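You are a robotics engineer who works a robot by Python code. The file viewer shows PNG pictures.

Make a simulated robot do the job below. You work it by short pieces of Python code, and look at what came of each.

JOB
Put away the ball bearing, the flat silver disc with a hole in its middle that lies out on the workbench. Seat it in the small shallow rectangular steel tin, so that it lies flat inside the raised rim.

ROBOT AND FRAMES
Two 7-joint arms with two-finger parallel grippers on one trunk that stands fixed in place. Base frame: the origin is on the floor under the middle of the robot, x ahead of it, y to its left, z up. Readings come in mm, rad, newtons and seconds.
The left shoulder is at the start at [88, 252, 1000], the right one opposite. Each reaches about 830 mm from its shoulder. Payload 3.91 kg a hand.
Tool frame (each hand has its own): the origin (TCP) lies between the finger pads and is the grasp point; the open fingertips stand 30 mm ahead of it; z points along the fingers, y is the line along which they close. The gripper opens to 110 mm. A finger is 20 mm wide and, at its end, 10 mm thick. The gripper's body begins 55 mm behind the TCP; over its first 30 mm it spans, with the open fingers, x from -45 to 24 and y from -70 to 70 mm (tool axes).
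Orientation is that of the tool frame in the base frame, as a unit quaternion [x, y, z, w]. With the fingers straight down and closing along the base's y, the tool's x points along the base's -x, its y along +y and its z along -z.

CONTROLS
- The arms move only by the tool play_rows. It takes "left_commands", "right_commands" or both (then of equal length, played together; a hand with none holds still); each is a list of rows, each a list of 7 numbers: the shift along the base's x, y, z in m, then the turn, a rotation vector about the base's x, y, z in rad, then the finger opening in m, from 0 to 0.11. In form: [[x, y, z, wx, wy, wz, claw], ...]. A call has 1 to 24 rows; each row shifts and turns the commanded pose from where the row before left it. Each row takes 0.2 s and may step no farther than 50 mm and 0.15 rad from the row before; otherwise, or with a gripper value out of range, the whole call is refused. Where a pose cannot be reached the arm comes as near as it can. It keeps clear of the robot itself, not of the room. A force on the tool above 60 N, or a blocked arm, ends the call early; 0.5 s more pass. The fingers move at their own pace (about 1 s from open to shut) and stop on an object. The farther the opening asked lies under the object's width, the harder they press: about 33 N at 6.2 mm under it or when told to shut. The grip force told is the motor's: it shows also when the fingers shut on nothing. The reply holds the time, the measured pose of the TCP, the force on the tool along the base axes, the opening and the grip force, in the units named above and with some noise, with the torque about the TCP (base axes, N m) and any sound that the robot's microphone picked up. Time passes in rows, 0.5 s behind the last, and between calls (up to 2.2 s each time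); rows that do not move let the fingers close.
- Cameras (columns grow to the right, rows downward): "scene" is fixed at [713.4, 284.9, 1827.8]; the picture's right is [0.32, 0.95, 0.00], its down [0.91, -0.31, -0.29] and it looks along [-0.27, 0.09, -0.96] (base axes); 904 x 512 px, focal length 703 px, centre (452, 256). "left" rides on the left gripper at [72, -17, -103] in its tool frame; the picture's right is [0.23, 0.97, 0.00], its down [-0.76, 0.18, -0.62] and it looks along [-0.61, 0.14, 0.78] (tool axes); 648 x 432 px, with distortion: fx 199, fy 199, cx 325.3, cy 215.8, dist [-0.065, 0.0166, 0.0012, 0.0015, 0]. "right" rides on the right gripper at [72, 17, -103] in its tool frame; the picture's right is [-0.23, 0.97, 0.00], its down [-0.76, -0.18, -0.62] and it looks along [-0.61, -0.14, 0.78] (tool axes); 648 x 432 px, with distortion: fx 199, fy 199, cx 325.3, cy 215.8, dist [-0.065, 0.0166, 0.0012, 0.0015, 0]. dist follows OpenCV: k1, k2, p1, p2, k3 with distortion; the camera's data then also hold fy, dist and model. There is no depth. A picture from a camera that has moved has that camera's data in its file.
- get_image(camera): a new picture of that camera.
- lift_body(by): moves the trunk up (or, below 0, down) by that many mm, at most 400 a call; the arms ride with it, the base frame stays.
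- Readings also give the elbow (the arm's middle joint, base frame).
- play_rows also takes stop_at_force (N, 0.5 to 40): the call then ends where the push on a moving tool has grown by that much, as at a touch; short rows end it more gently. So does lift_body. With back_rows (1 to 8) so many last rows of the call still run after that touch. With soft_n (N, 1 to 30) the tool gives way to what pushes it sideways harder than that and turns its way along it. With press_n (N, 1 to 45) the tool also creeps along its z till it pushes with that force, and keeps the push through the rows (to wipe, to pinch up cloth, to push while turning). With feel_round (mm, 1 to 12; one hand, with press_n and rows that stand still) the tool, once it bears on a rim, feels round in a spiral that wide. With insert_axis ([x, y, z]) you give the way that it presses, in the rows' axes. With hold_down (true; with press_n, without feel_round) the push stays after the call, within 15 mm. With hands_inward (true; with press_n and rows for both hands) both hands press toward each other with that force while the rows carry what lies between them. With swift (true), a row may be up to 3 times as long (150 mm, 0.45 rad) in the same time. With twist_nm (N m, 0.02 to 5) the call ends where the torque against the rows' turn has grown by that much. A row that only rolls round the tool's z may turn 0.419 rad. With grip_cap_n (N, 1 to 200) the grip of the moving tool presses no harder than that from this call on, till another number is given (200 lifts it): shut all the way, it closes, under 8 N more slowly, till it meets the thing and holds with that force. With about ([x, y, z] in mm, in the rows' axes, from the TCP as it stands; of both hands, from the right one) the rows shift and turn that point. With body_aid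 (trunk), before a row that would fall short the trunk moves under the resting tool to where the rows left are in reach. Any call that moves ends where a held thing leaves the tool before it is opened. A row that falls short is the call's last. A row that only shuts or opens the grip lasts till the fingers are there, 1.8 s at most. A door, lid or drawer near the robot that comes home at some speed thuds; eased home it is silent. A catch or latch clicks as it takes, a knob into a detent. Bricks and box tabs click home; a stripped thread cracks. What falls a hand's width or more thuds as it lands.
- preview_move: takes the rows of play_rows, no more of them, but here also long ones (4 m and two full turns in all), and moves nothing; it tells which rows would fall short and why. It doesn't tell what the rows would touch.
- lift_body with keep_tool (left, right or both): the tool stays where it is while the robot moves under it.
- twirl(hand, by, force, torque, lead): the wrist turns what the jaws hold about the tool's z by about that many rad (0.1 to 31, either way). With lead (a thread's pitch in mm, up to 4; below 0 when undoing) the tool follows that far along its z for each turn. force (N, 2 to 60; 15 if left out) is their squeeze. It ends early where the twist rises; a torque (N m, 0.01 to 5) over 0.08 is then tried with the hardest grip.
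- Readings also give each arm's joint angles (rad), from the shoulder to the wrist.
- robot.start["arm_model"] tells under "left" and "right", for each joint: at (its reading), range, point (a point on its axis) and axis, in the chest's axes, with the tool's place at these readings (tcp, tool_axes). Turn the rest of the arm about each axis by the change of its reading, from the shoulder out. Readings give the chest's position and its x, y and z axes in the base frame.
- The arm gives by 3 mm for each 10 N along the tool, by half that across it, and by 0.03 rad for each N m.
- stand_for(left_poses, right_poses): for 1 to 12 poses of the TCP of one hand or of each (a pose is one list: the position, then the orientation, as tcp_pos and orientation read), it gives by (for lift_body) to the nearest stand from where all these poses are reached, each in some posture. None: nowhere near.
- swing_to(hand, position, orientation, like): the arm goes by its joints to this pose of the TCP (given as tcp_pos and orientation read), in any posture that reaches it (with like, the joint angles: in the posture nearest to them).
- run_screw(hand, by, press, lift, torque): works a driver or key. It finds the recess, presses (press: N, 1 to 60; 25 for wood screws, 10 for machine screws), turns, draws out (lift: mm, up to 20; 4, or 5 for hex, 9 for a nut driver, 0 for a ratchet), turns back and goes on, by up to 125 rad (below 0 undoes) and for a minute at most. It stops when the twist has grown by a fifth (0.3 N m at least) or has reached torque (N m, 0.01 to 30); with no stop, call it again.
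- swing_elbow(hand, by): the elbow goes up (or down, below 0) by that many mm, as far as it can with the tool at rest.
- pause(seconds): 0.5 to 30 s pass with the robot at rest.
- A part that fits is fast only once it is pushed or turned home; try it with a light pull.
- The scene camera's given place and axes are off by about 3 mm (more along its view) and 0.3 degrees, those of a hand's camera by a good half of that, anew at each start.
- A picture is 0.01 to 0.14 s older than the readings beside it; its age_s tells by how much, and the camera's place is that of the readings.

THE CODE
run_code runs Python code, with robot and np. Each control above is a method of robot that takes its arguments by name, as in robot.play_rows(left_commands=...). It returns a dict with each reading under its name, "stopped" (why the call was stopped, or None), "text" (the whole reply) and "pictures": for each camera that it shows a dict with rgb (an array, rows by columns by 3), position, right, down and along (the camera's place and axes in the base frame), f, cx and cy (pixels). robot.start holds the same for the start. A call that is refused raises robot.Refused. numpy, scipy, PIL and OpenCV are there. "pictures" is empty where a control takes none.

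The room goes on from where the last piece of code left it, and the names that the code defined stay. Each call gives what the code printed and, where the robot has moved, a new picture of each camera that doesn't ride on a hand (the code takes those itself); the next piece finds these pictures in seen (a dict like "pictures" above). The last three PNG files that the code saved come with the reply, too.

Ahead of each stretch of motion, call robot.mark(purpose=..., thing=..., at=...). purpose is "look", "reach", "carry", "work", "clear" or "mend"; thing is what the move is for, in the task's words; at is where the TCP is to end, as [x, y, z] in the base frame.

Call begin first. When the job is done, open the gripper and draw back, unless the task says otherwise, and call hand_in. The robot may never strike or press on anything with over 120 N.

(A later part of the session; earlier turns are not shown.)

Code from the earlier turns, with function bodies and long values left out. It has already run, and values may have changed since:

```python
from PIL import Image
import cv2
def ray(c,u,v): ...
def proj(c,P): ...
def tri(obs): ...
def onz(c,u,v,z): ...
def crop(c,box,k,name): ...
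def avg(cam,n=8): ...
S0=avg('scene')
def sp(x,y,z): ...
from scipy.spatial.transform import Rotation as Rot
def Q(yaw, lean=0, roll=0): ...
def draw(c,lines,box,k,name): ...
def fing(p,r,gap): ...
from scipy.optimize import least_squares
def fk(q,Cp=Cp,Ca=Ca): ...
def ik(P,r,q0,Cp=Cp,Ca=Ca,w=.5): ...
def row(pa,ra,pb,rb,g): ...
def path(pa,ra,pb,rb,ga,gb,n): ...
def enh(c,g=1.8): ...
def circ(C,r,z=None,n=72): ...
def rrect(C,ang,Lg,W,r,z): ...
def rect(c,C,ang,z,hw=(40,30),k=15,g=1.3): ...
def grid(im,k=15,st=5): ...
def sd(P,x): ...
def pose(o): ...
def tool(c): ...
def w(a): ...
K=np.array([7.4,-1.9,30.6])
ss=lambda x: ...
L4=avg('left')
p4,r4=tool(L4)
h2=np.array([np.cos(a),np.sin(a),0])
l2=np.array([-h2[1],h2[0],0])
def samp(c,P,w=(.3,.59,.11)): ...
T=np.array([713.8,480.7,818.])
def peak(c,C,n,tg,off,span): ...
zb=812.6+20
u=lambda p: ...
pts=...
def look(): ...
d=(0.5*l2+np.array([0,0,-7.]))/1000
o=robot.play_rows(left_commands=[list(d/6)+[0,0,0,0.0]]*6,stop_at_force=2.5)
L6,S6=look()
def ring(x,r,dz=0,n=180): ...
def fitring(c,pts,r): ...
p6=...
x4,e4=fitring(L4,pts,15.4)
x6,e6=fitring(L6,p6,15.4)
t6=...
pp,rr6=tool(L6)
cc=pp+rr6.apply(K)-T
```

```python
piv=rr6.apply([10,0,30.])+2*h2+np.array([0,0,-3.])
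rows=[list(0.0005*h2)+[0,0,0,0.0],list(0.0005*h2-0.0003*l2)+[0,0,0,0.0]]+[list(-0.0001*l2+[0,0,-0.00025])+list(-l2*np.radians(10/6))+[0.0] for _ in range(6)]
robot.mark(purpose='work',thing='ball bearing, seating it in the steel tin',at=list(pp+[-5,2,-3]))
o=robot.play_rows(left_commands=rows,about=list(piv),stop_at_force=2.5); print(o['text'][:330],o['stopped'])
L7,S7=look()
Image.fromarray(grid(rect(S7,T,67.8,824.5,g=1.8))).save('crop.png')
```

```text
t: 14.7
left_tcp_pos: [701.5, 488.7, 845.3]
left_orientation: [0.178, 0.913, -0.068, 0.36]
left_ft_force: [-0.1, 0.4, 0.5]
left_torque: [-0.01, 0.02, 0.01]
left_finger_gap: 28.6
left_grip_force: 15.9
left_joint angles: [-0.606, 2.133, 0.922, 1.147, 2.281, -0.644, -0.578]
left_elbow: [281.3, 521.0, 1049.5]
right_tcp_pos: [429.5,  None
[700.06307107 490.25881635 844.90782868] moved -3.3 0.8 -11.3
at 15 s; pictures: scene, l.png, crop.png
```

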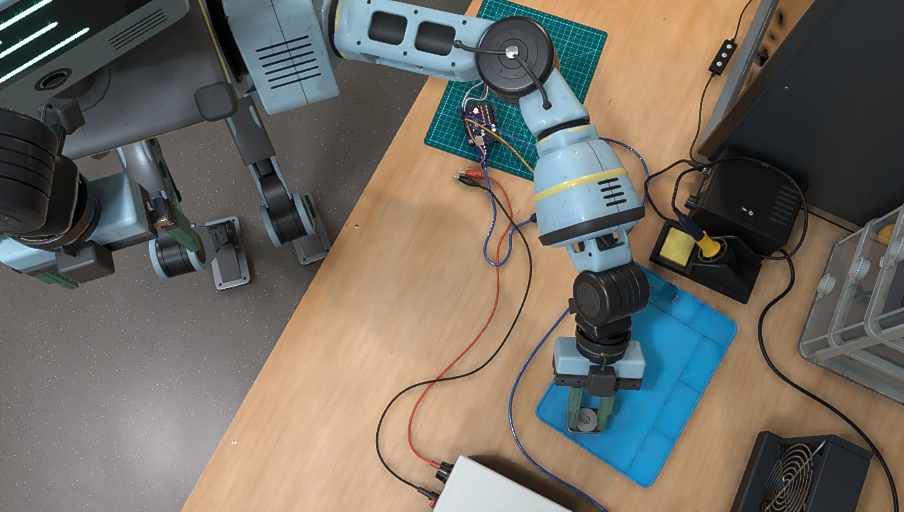

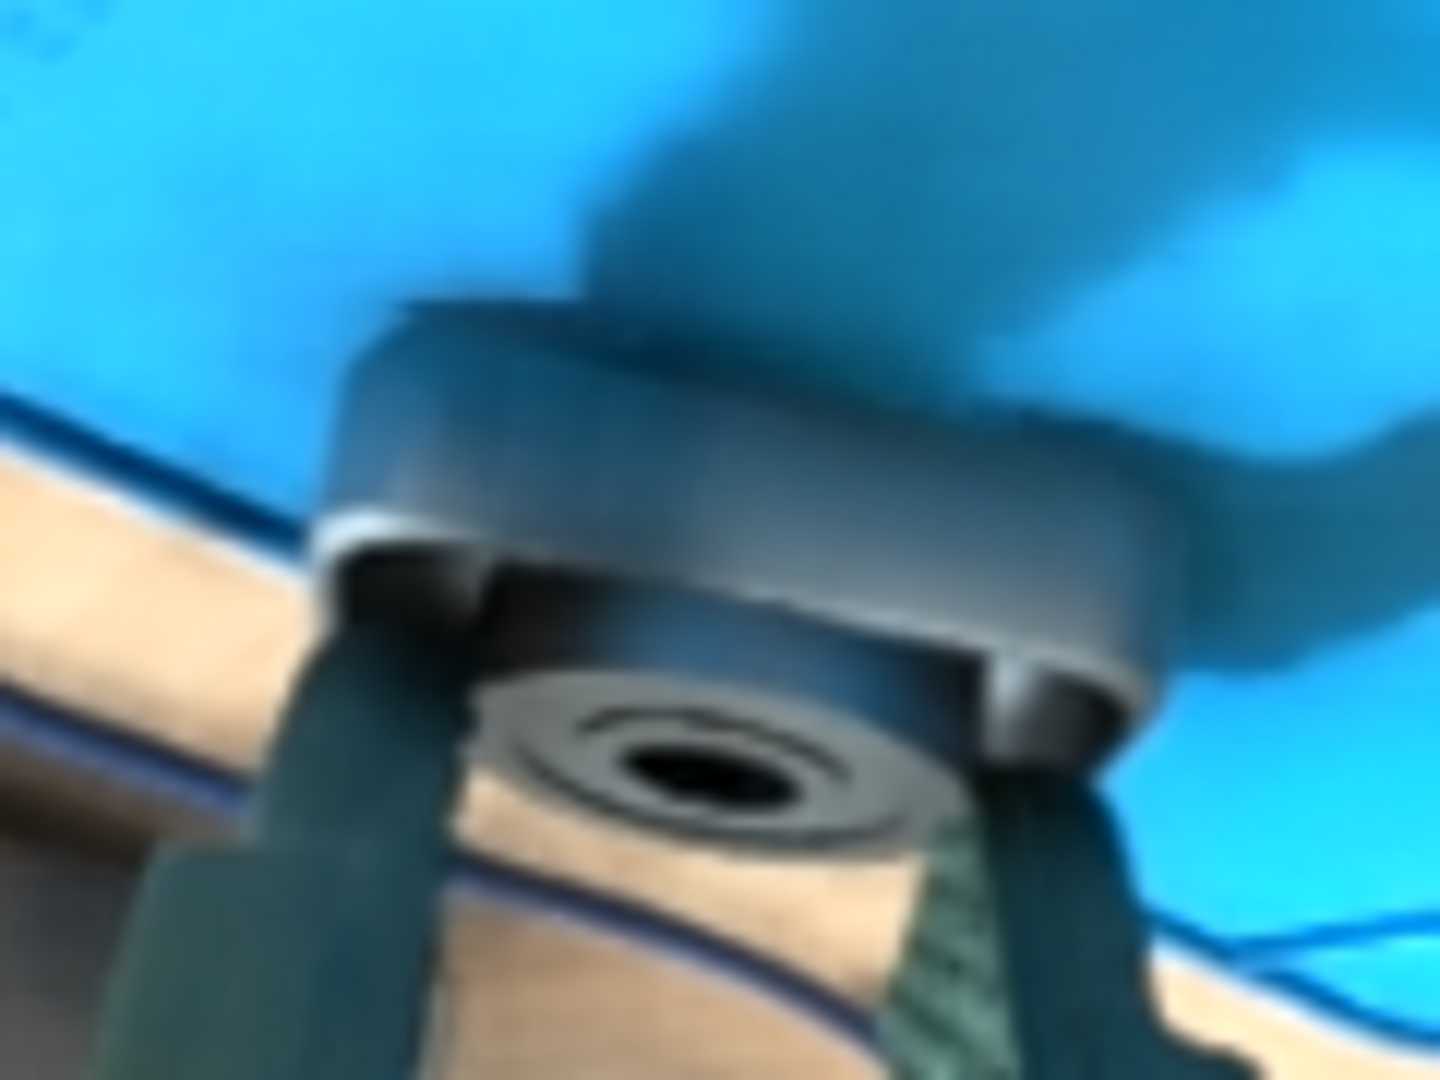

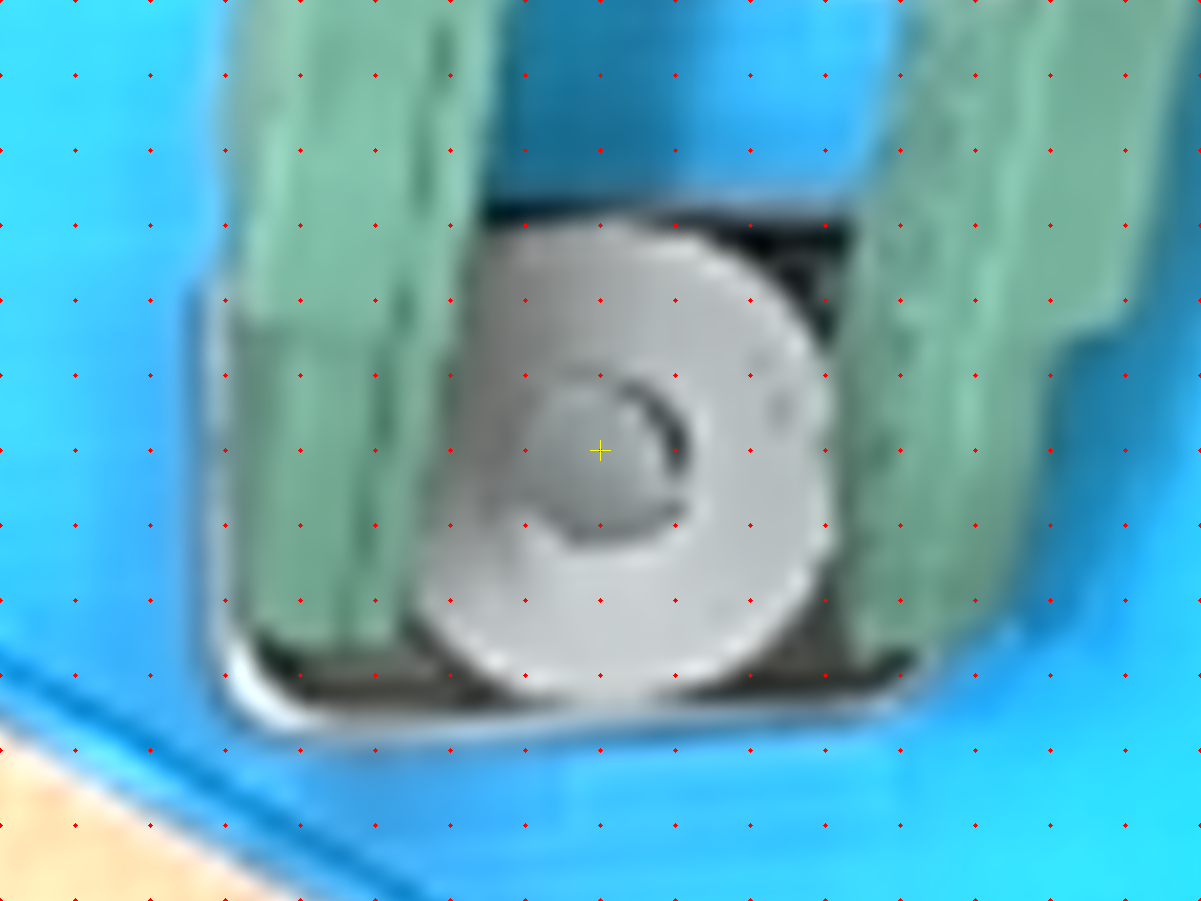

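```python
p7,r7=tool(L7)
robot.mark(purpose='clear',thing='ball bearing',at=list(p7))
o=robot.play_rows(left_commands=[[0,0,0,0,0,0,0.040]]); print(o['text'],o['stopped'])
L8,S8=look()
Image.fromarray(grid(rect(S8,T,67.8,816,g=1.8))).save('crop.png')
```

```text
t: 15.2
left_tcp_pos: [701.5, 488.7, 845.8]
left_orientation: [0.178, 0.913, -0.068, 0.36]
left_ft_force: [0.0, 1.3, 0.8]
left_mean force: [0.13, 0.27, 0.48]
left_torque: [-0.01, -0.01, 0.02]
left_finger_gap: 39.9
left_grip_force: 0.0
left_joint angles: [-0.606, 2.133, 0.922, 1.145, 2.281, -0.646, -0.578]
left_elbow: [281.3, 521.0, 1049.5]
right_tcp_pos: [429.5, 49.2, 1188.6]
right_orientation: [-0.001, 1.0, 0.0, 0.0]
right_ft_force: [0.0, 0.7, -0.2]
right_mean force: [0.19, 0.22, -0.3]
right_torque: [0.01, -0.02, 0.0]
right_finger_gap: 110.1
right_grip_force: 0.0
right_joint angles: [2.96, -0.066, -1.435, 0.986, -0.922, 2.009, -1.885]
right_elbow: [323.9, -200.0, 1230.3]
left joints allow a turn about the tool's z of: [2.443, -3.84]
trunk travel left (down, up): [-259.0, 255.0]
chest position: [70.9, 0.2, 1011.2]
chest axes: [[0.8117, 0.0001, -0.5841], [0.0, 1.0, 0.0001], [0.5841, -0.0001, 0.8117]] None
[700.08558579 490.26242418 845.50719806] moved -3.3 0.8 -10.7
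at 15 s; pictures: scene, l.png, crop.png
```

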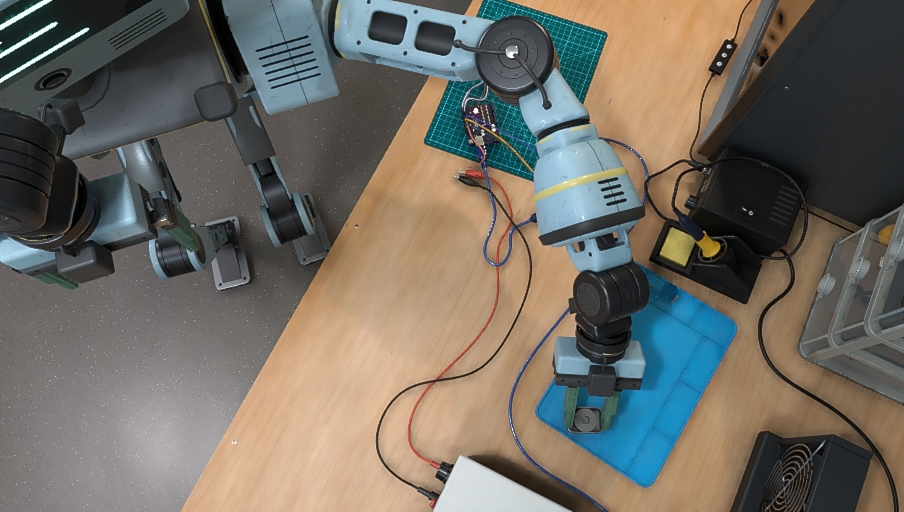

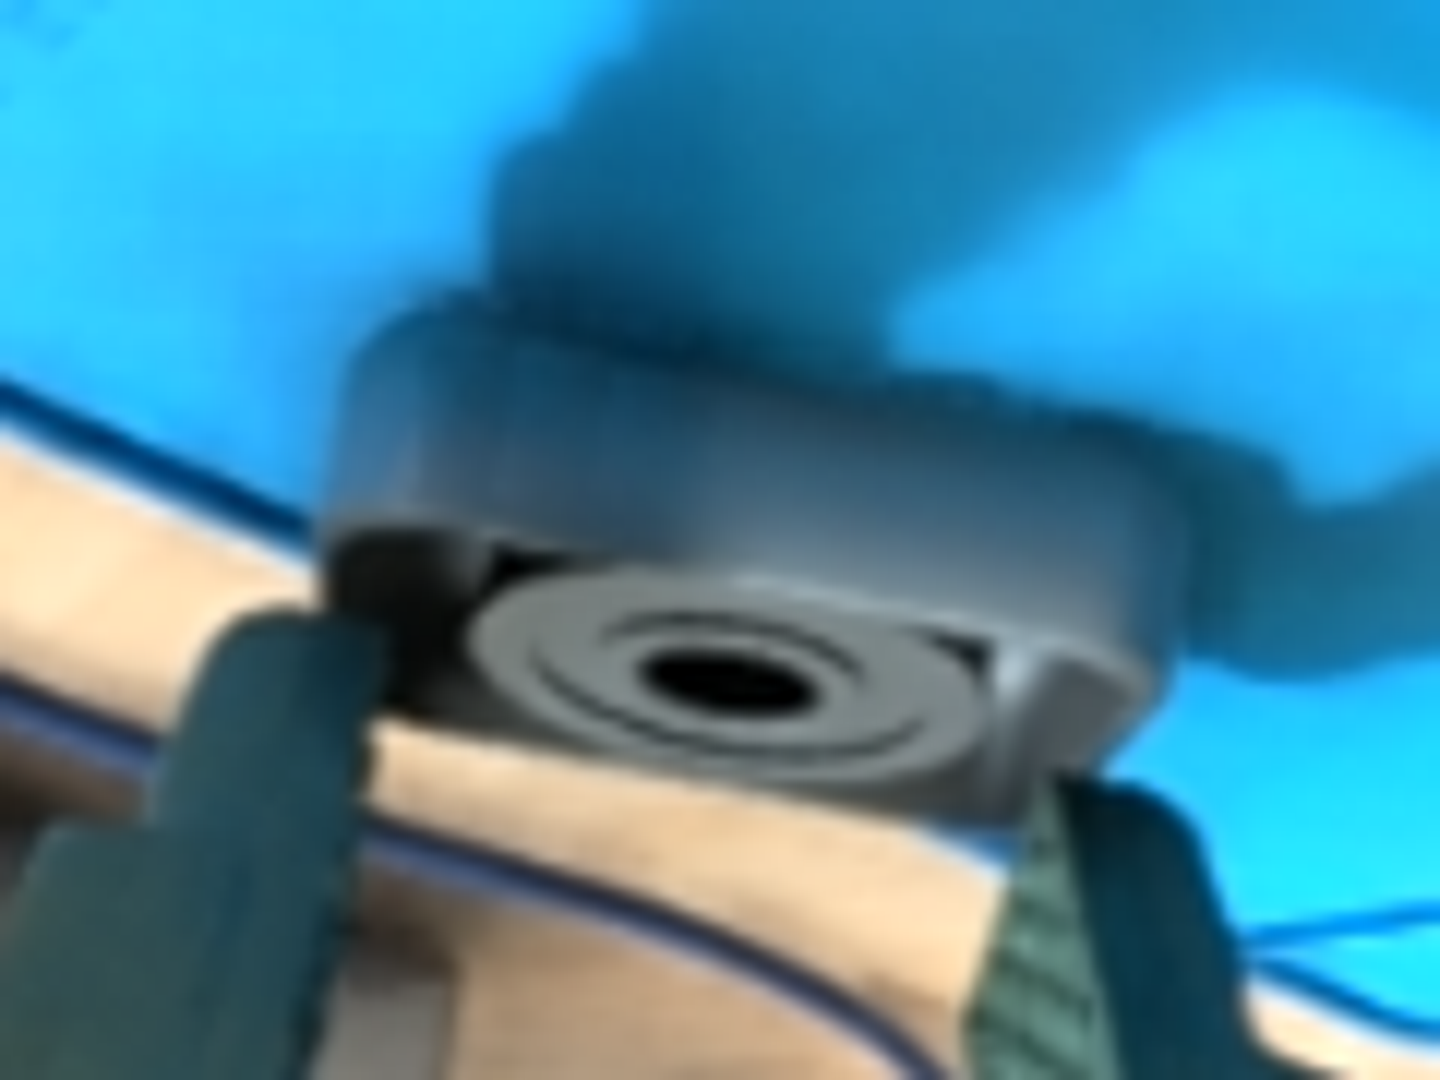

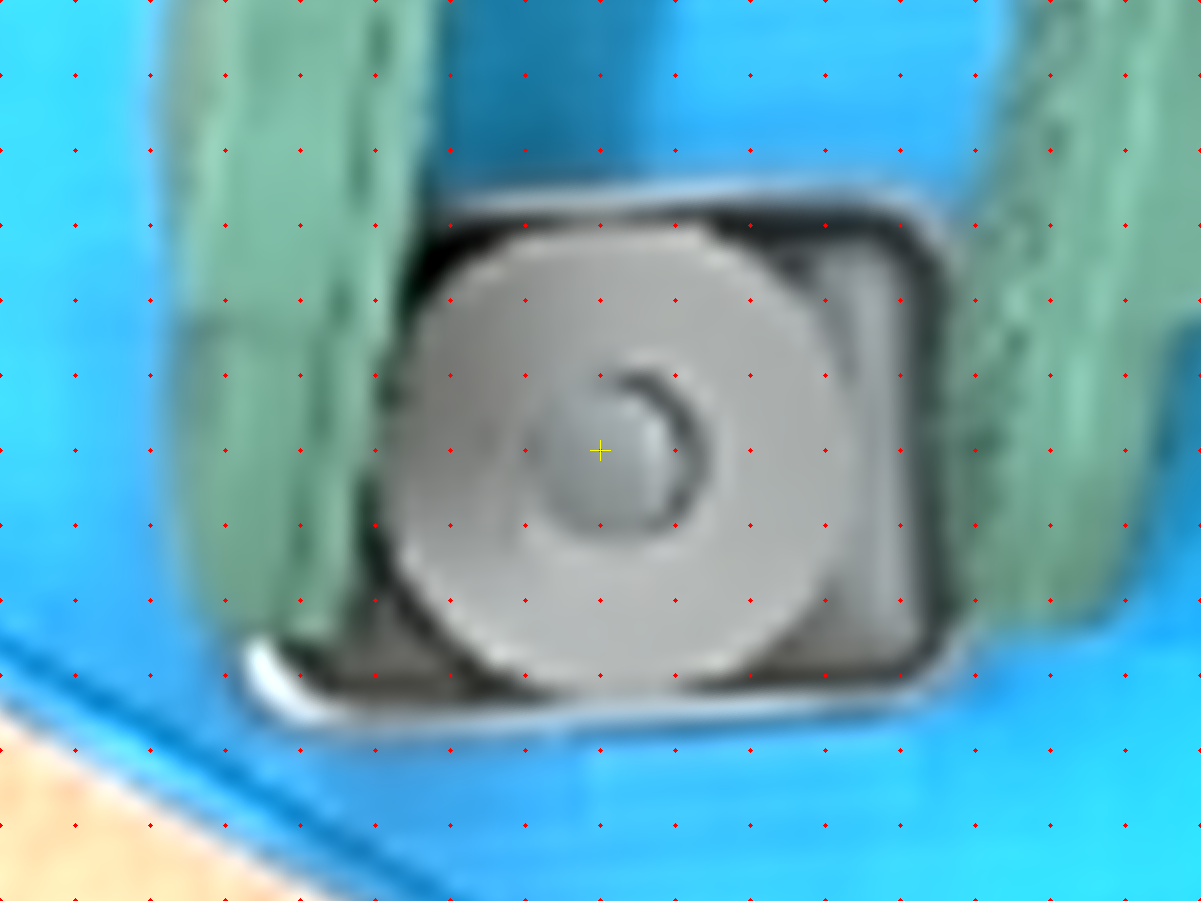

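```python
p8=u([(470,632),(490,597),(545,574),(620,567),(920,636),(965,670),(988,712),(965,752),(900,778),(820,783),(700,772),(600,738),(520,692)])
def fitplane(c,pts,r):
    def res(x):
        R_=Rot.from_rotvec(l2*x[3])*Rot.from_rotvec(h2*x[4]); n=R_.apply([0,0,1]); C=T+x[0]*h2+x[1]*l2+[0,0,x[2]]
        uv=proj(c,ring(x,r,n=1440)); out=[]
        for p in pts:
            i=np.argmin(np.linalg.norm(uv[:-1]-p,axis=1)); tg=uv[i+1]-uv[i]; tg/=np.linalg.norm(tg); e=p-uv[i]; out.append(tg[0]*e[1]-tg[1]*e[0])
        return out
    f=least_squares(res,[0,1,-2,0,0]); return f.x,np.std(f.fun)
x8,e=fitplane(L8,p8,15.4); print(x8[:3].round(1),np.degrees(x8[3:]).round(1),e)
t8=u([(322,570),(345,530),(420,518),(520,535),(740,578),(900,612),(1020,634),(1110,655),(1148,690),(1120,745),(1000,822),(900,815),(700,778),(520,742),(400,718)])
for z in (815,815.5,816,816.5,817):
    P=np.array([onz(L8,*p,z) for p in t8]); f=least_squares(lambda x:sd(P,x),[714,481,68,50,35,5]); C=np.r_[f.x[:2],z]
    print('tin',z-818,f.x[2:].round(1),((C-T)@h2).round(1),((C-T)@l2).round(1),f.fun.std().round(2))
    if z==816: tf=f.x
draw(enh(L8,1.8),[(ring(x8,15.4),(255,0,0)),(ring(x8,15.4,-9.3),(255,0,255)),(rrect(tf,tf[2],tf[3],tf[4],tf[5],816),(255,255,0)),(rrect(tf,tf[2],tf[3],tf[4],tf[5],804),(0,255,0))],(285,130,370,195),16,'l.png')
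```

```text
[-6.   1.3  1. ] [-0.   1.3] 0.16113834279239622
tin -3 [70.6 50.7 34.7  8.4] 5.2 2.1 0.26
tin -2.5 [70.6 50.2 34.4  8.3] 4.0 1.9 0.26
tin -2 [70.6 49.8 34.1  8.2] 2.7 1.8 0.25
tin -1.5 [70.6 49.3 33.8  8.1] 1.4 1.6 0.25
tin -1 [70.6 48.9 33.5  8.1] 0.1 1.5 0.25
at 15 s; pictures: l.png
```

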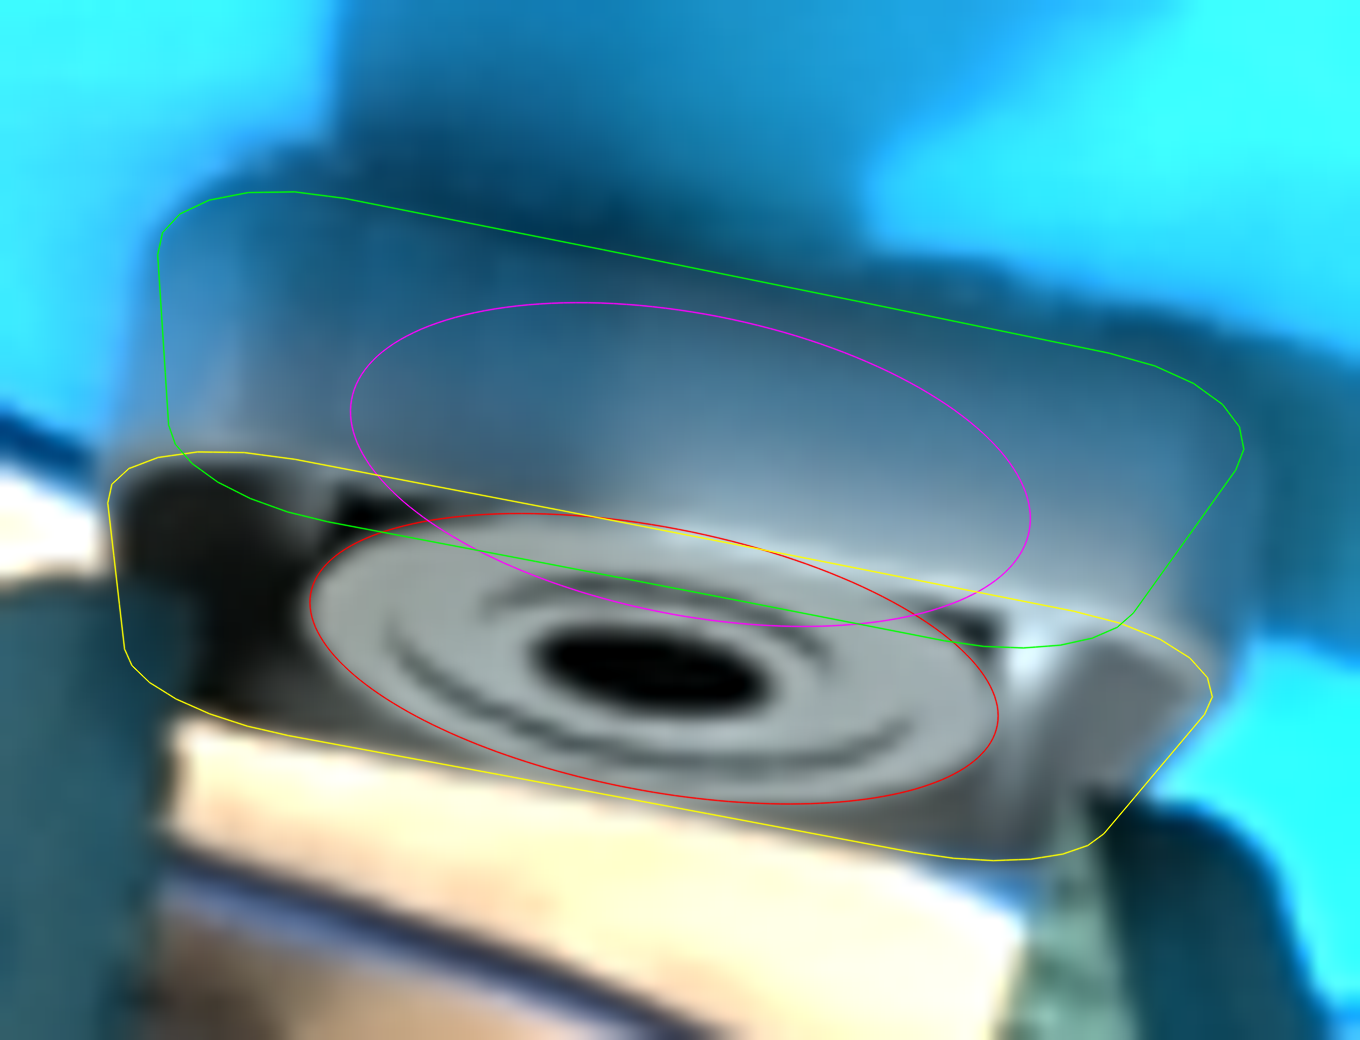

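```python
p8_,r8=tool(L8); end=p8_+np.array([-70,10,120])
n=9; Ps=[p8_+np.array([-70*ss((i/n-.1)/.9),10*ss((i/n-.1)/.9),120*ss(i/n)]) for i in range(n+1)]
rows=[row(Ps[i],r8,Ps[i+1],r8,.04+.07*ss((i)/(n-2))) for i in range(n)]
rows=[r[:6]+[min(r[6],.11)] for r in rows]
print(robot.preview_move(left_commands=rows)['text'])
robot.mark(purpose='clear',thing='ball bearing in the steel tin',at=list(end))
o=robot.play_rows(left_commands=rows); print(o['text'][:260],o['stopped'])
L9=avg('left',6);S9=avg('scene',6)
uv=proj(L9,T)[0].astype(int); crop(enh(L9,1.3),(uv[0]-40,uv[1]-32,uv[0]+40,uv[1]+28),14,'l.png')
crop(S9,(555,375,675,445),11,'crop.png')
```

```text
every row is in reach
t: 17.5
left_tcp_pos: [632.0, 500.6, 964.5]
left_orientation: [0.178, 0.913, -0.069, 0.36]
left_ft_force: [0.0, 0.6, 0.1]
left_torque: [0.02, -0.01, 0.0]
left_finger_gap: 110.1
left_grip_force: 0.0
left_joint angles: [-0.175, 1.944, 0.831, 1.405, 2.065, -0.894 None
at 17 s; pictures: scene, l.png, crop.png
```

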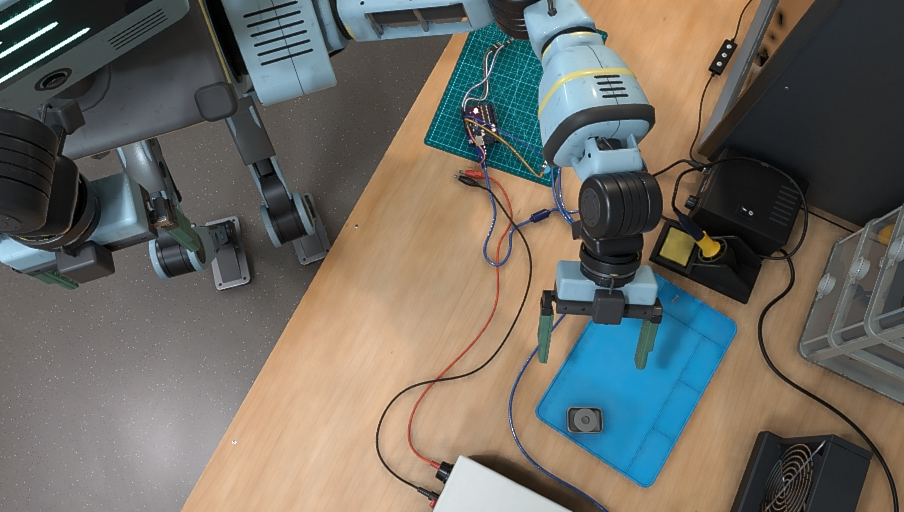

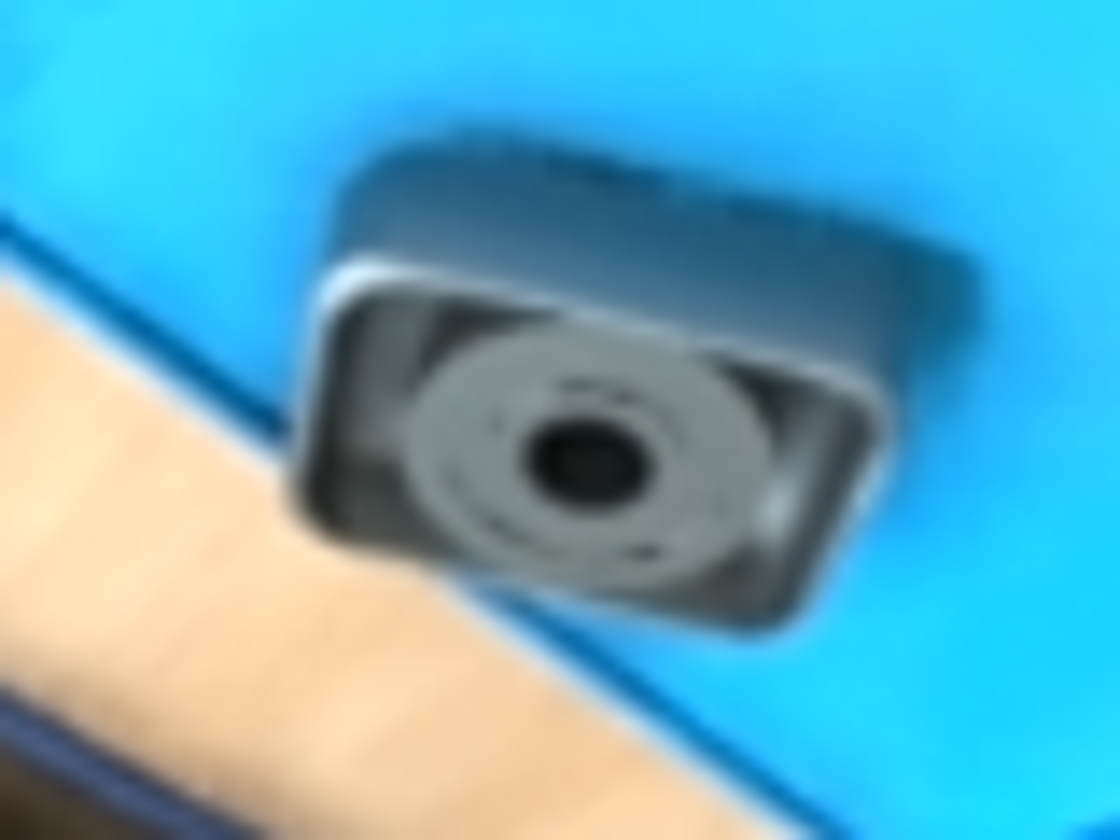

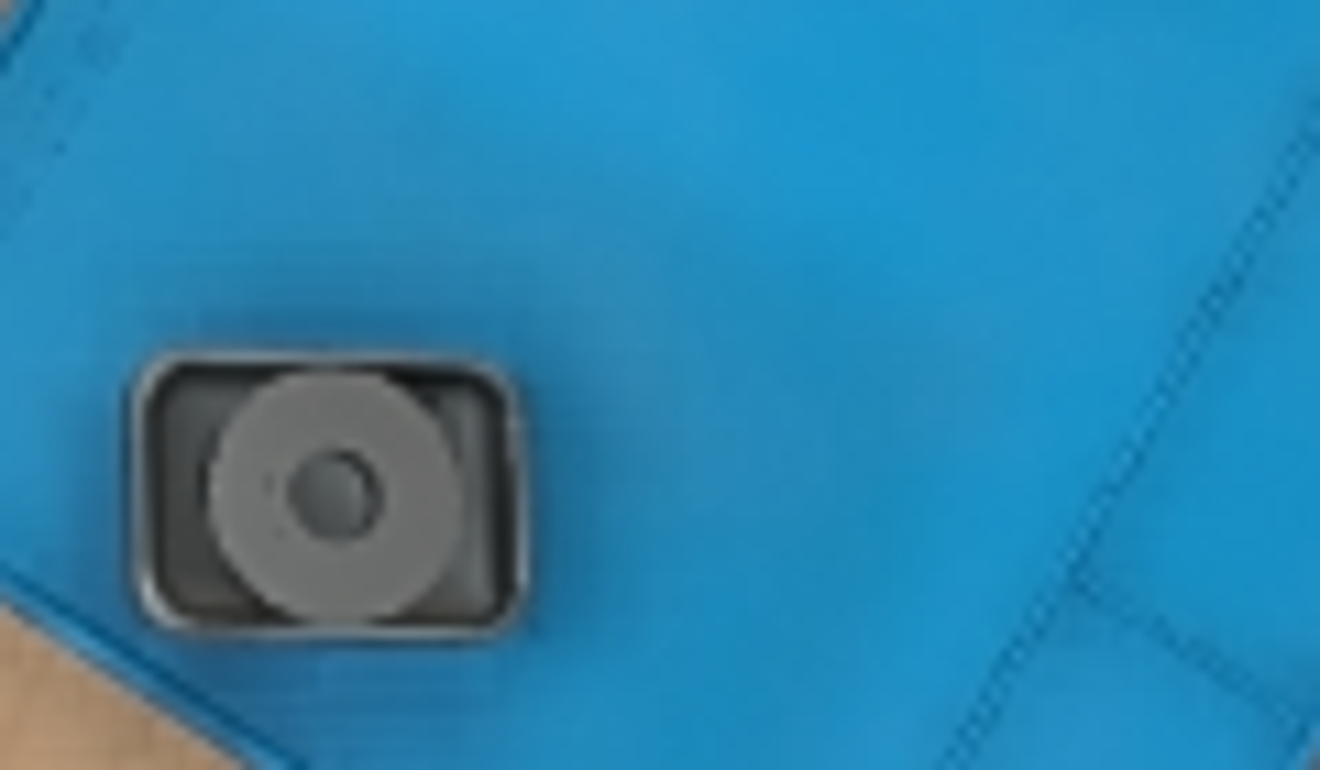

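Request:
hand_in()

```text
Handed in.
```

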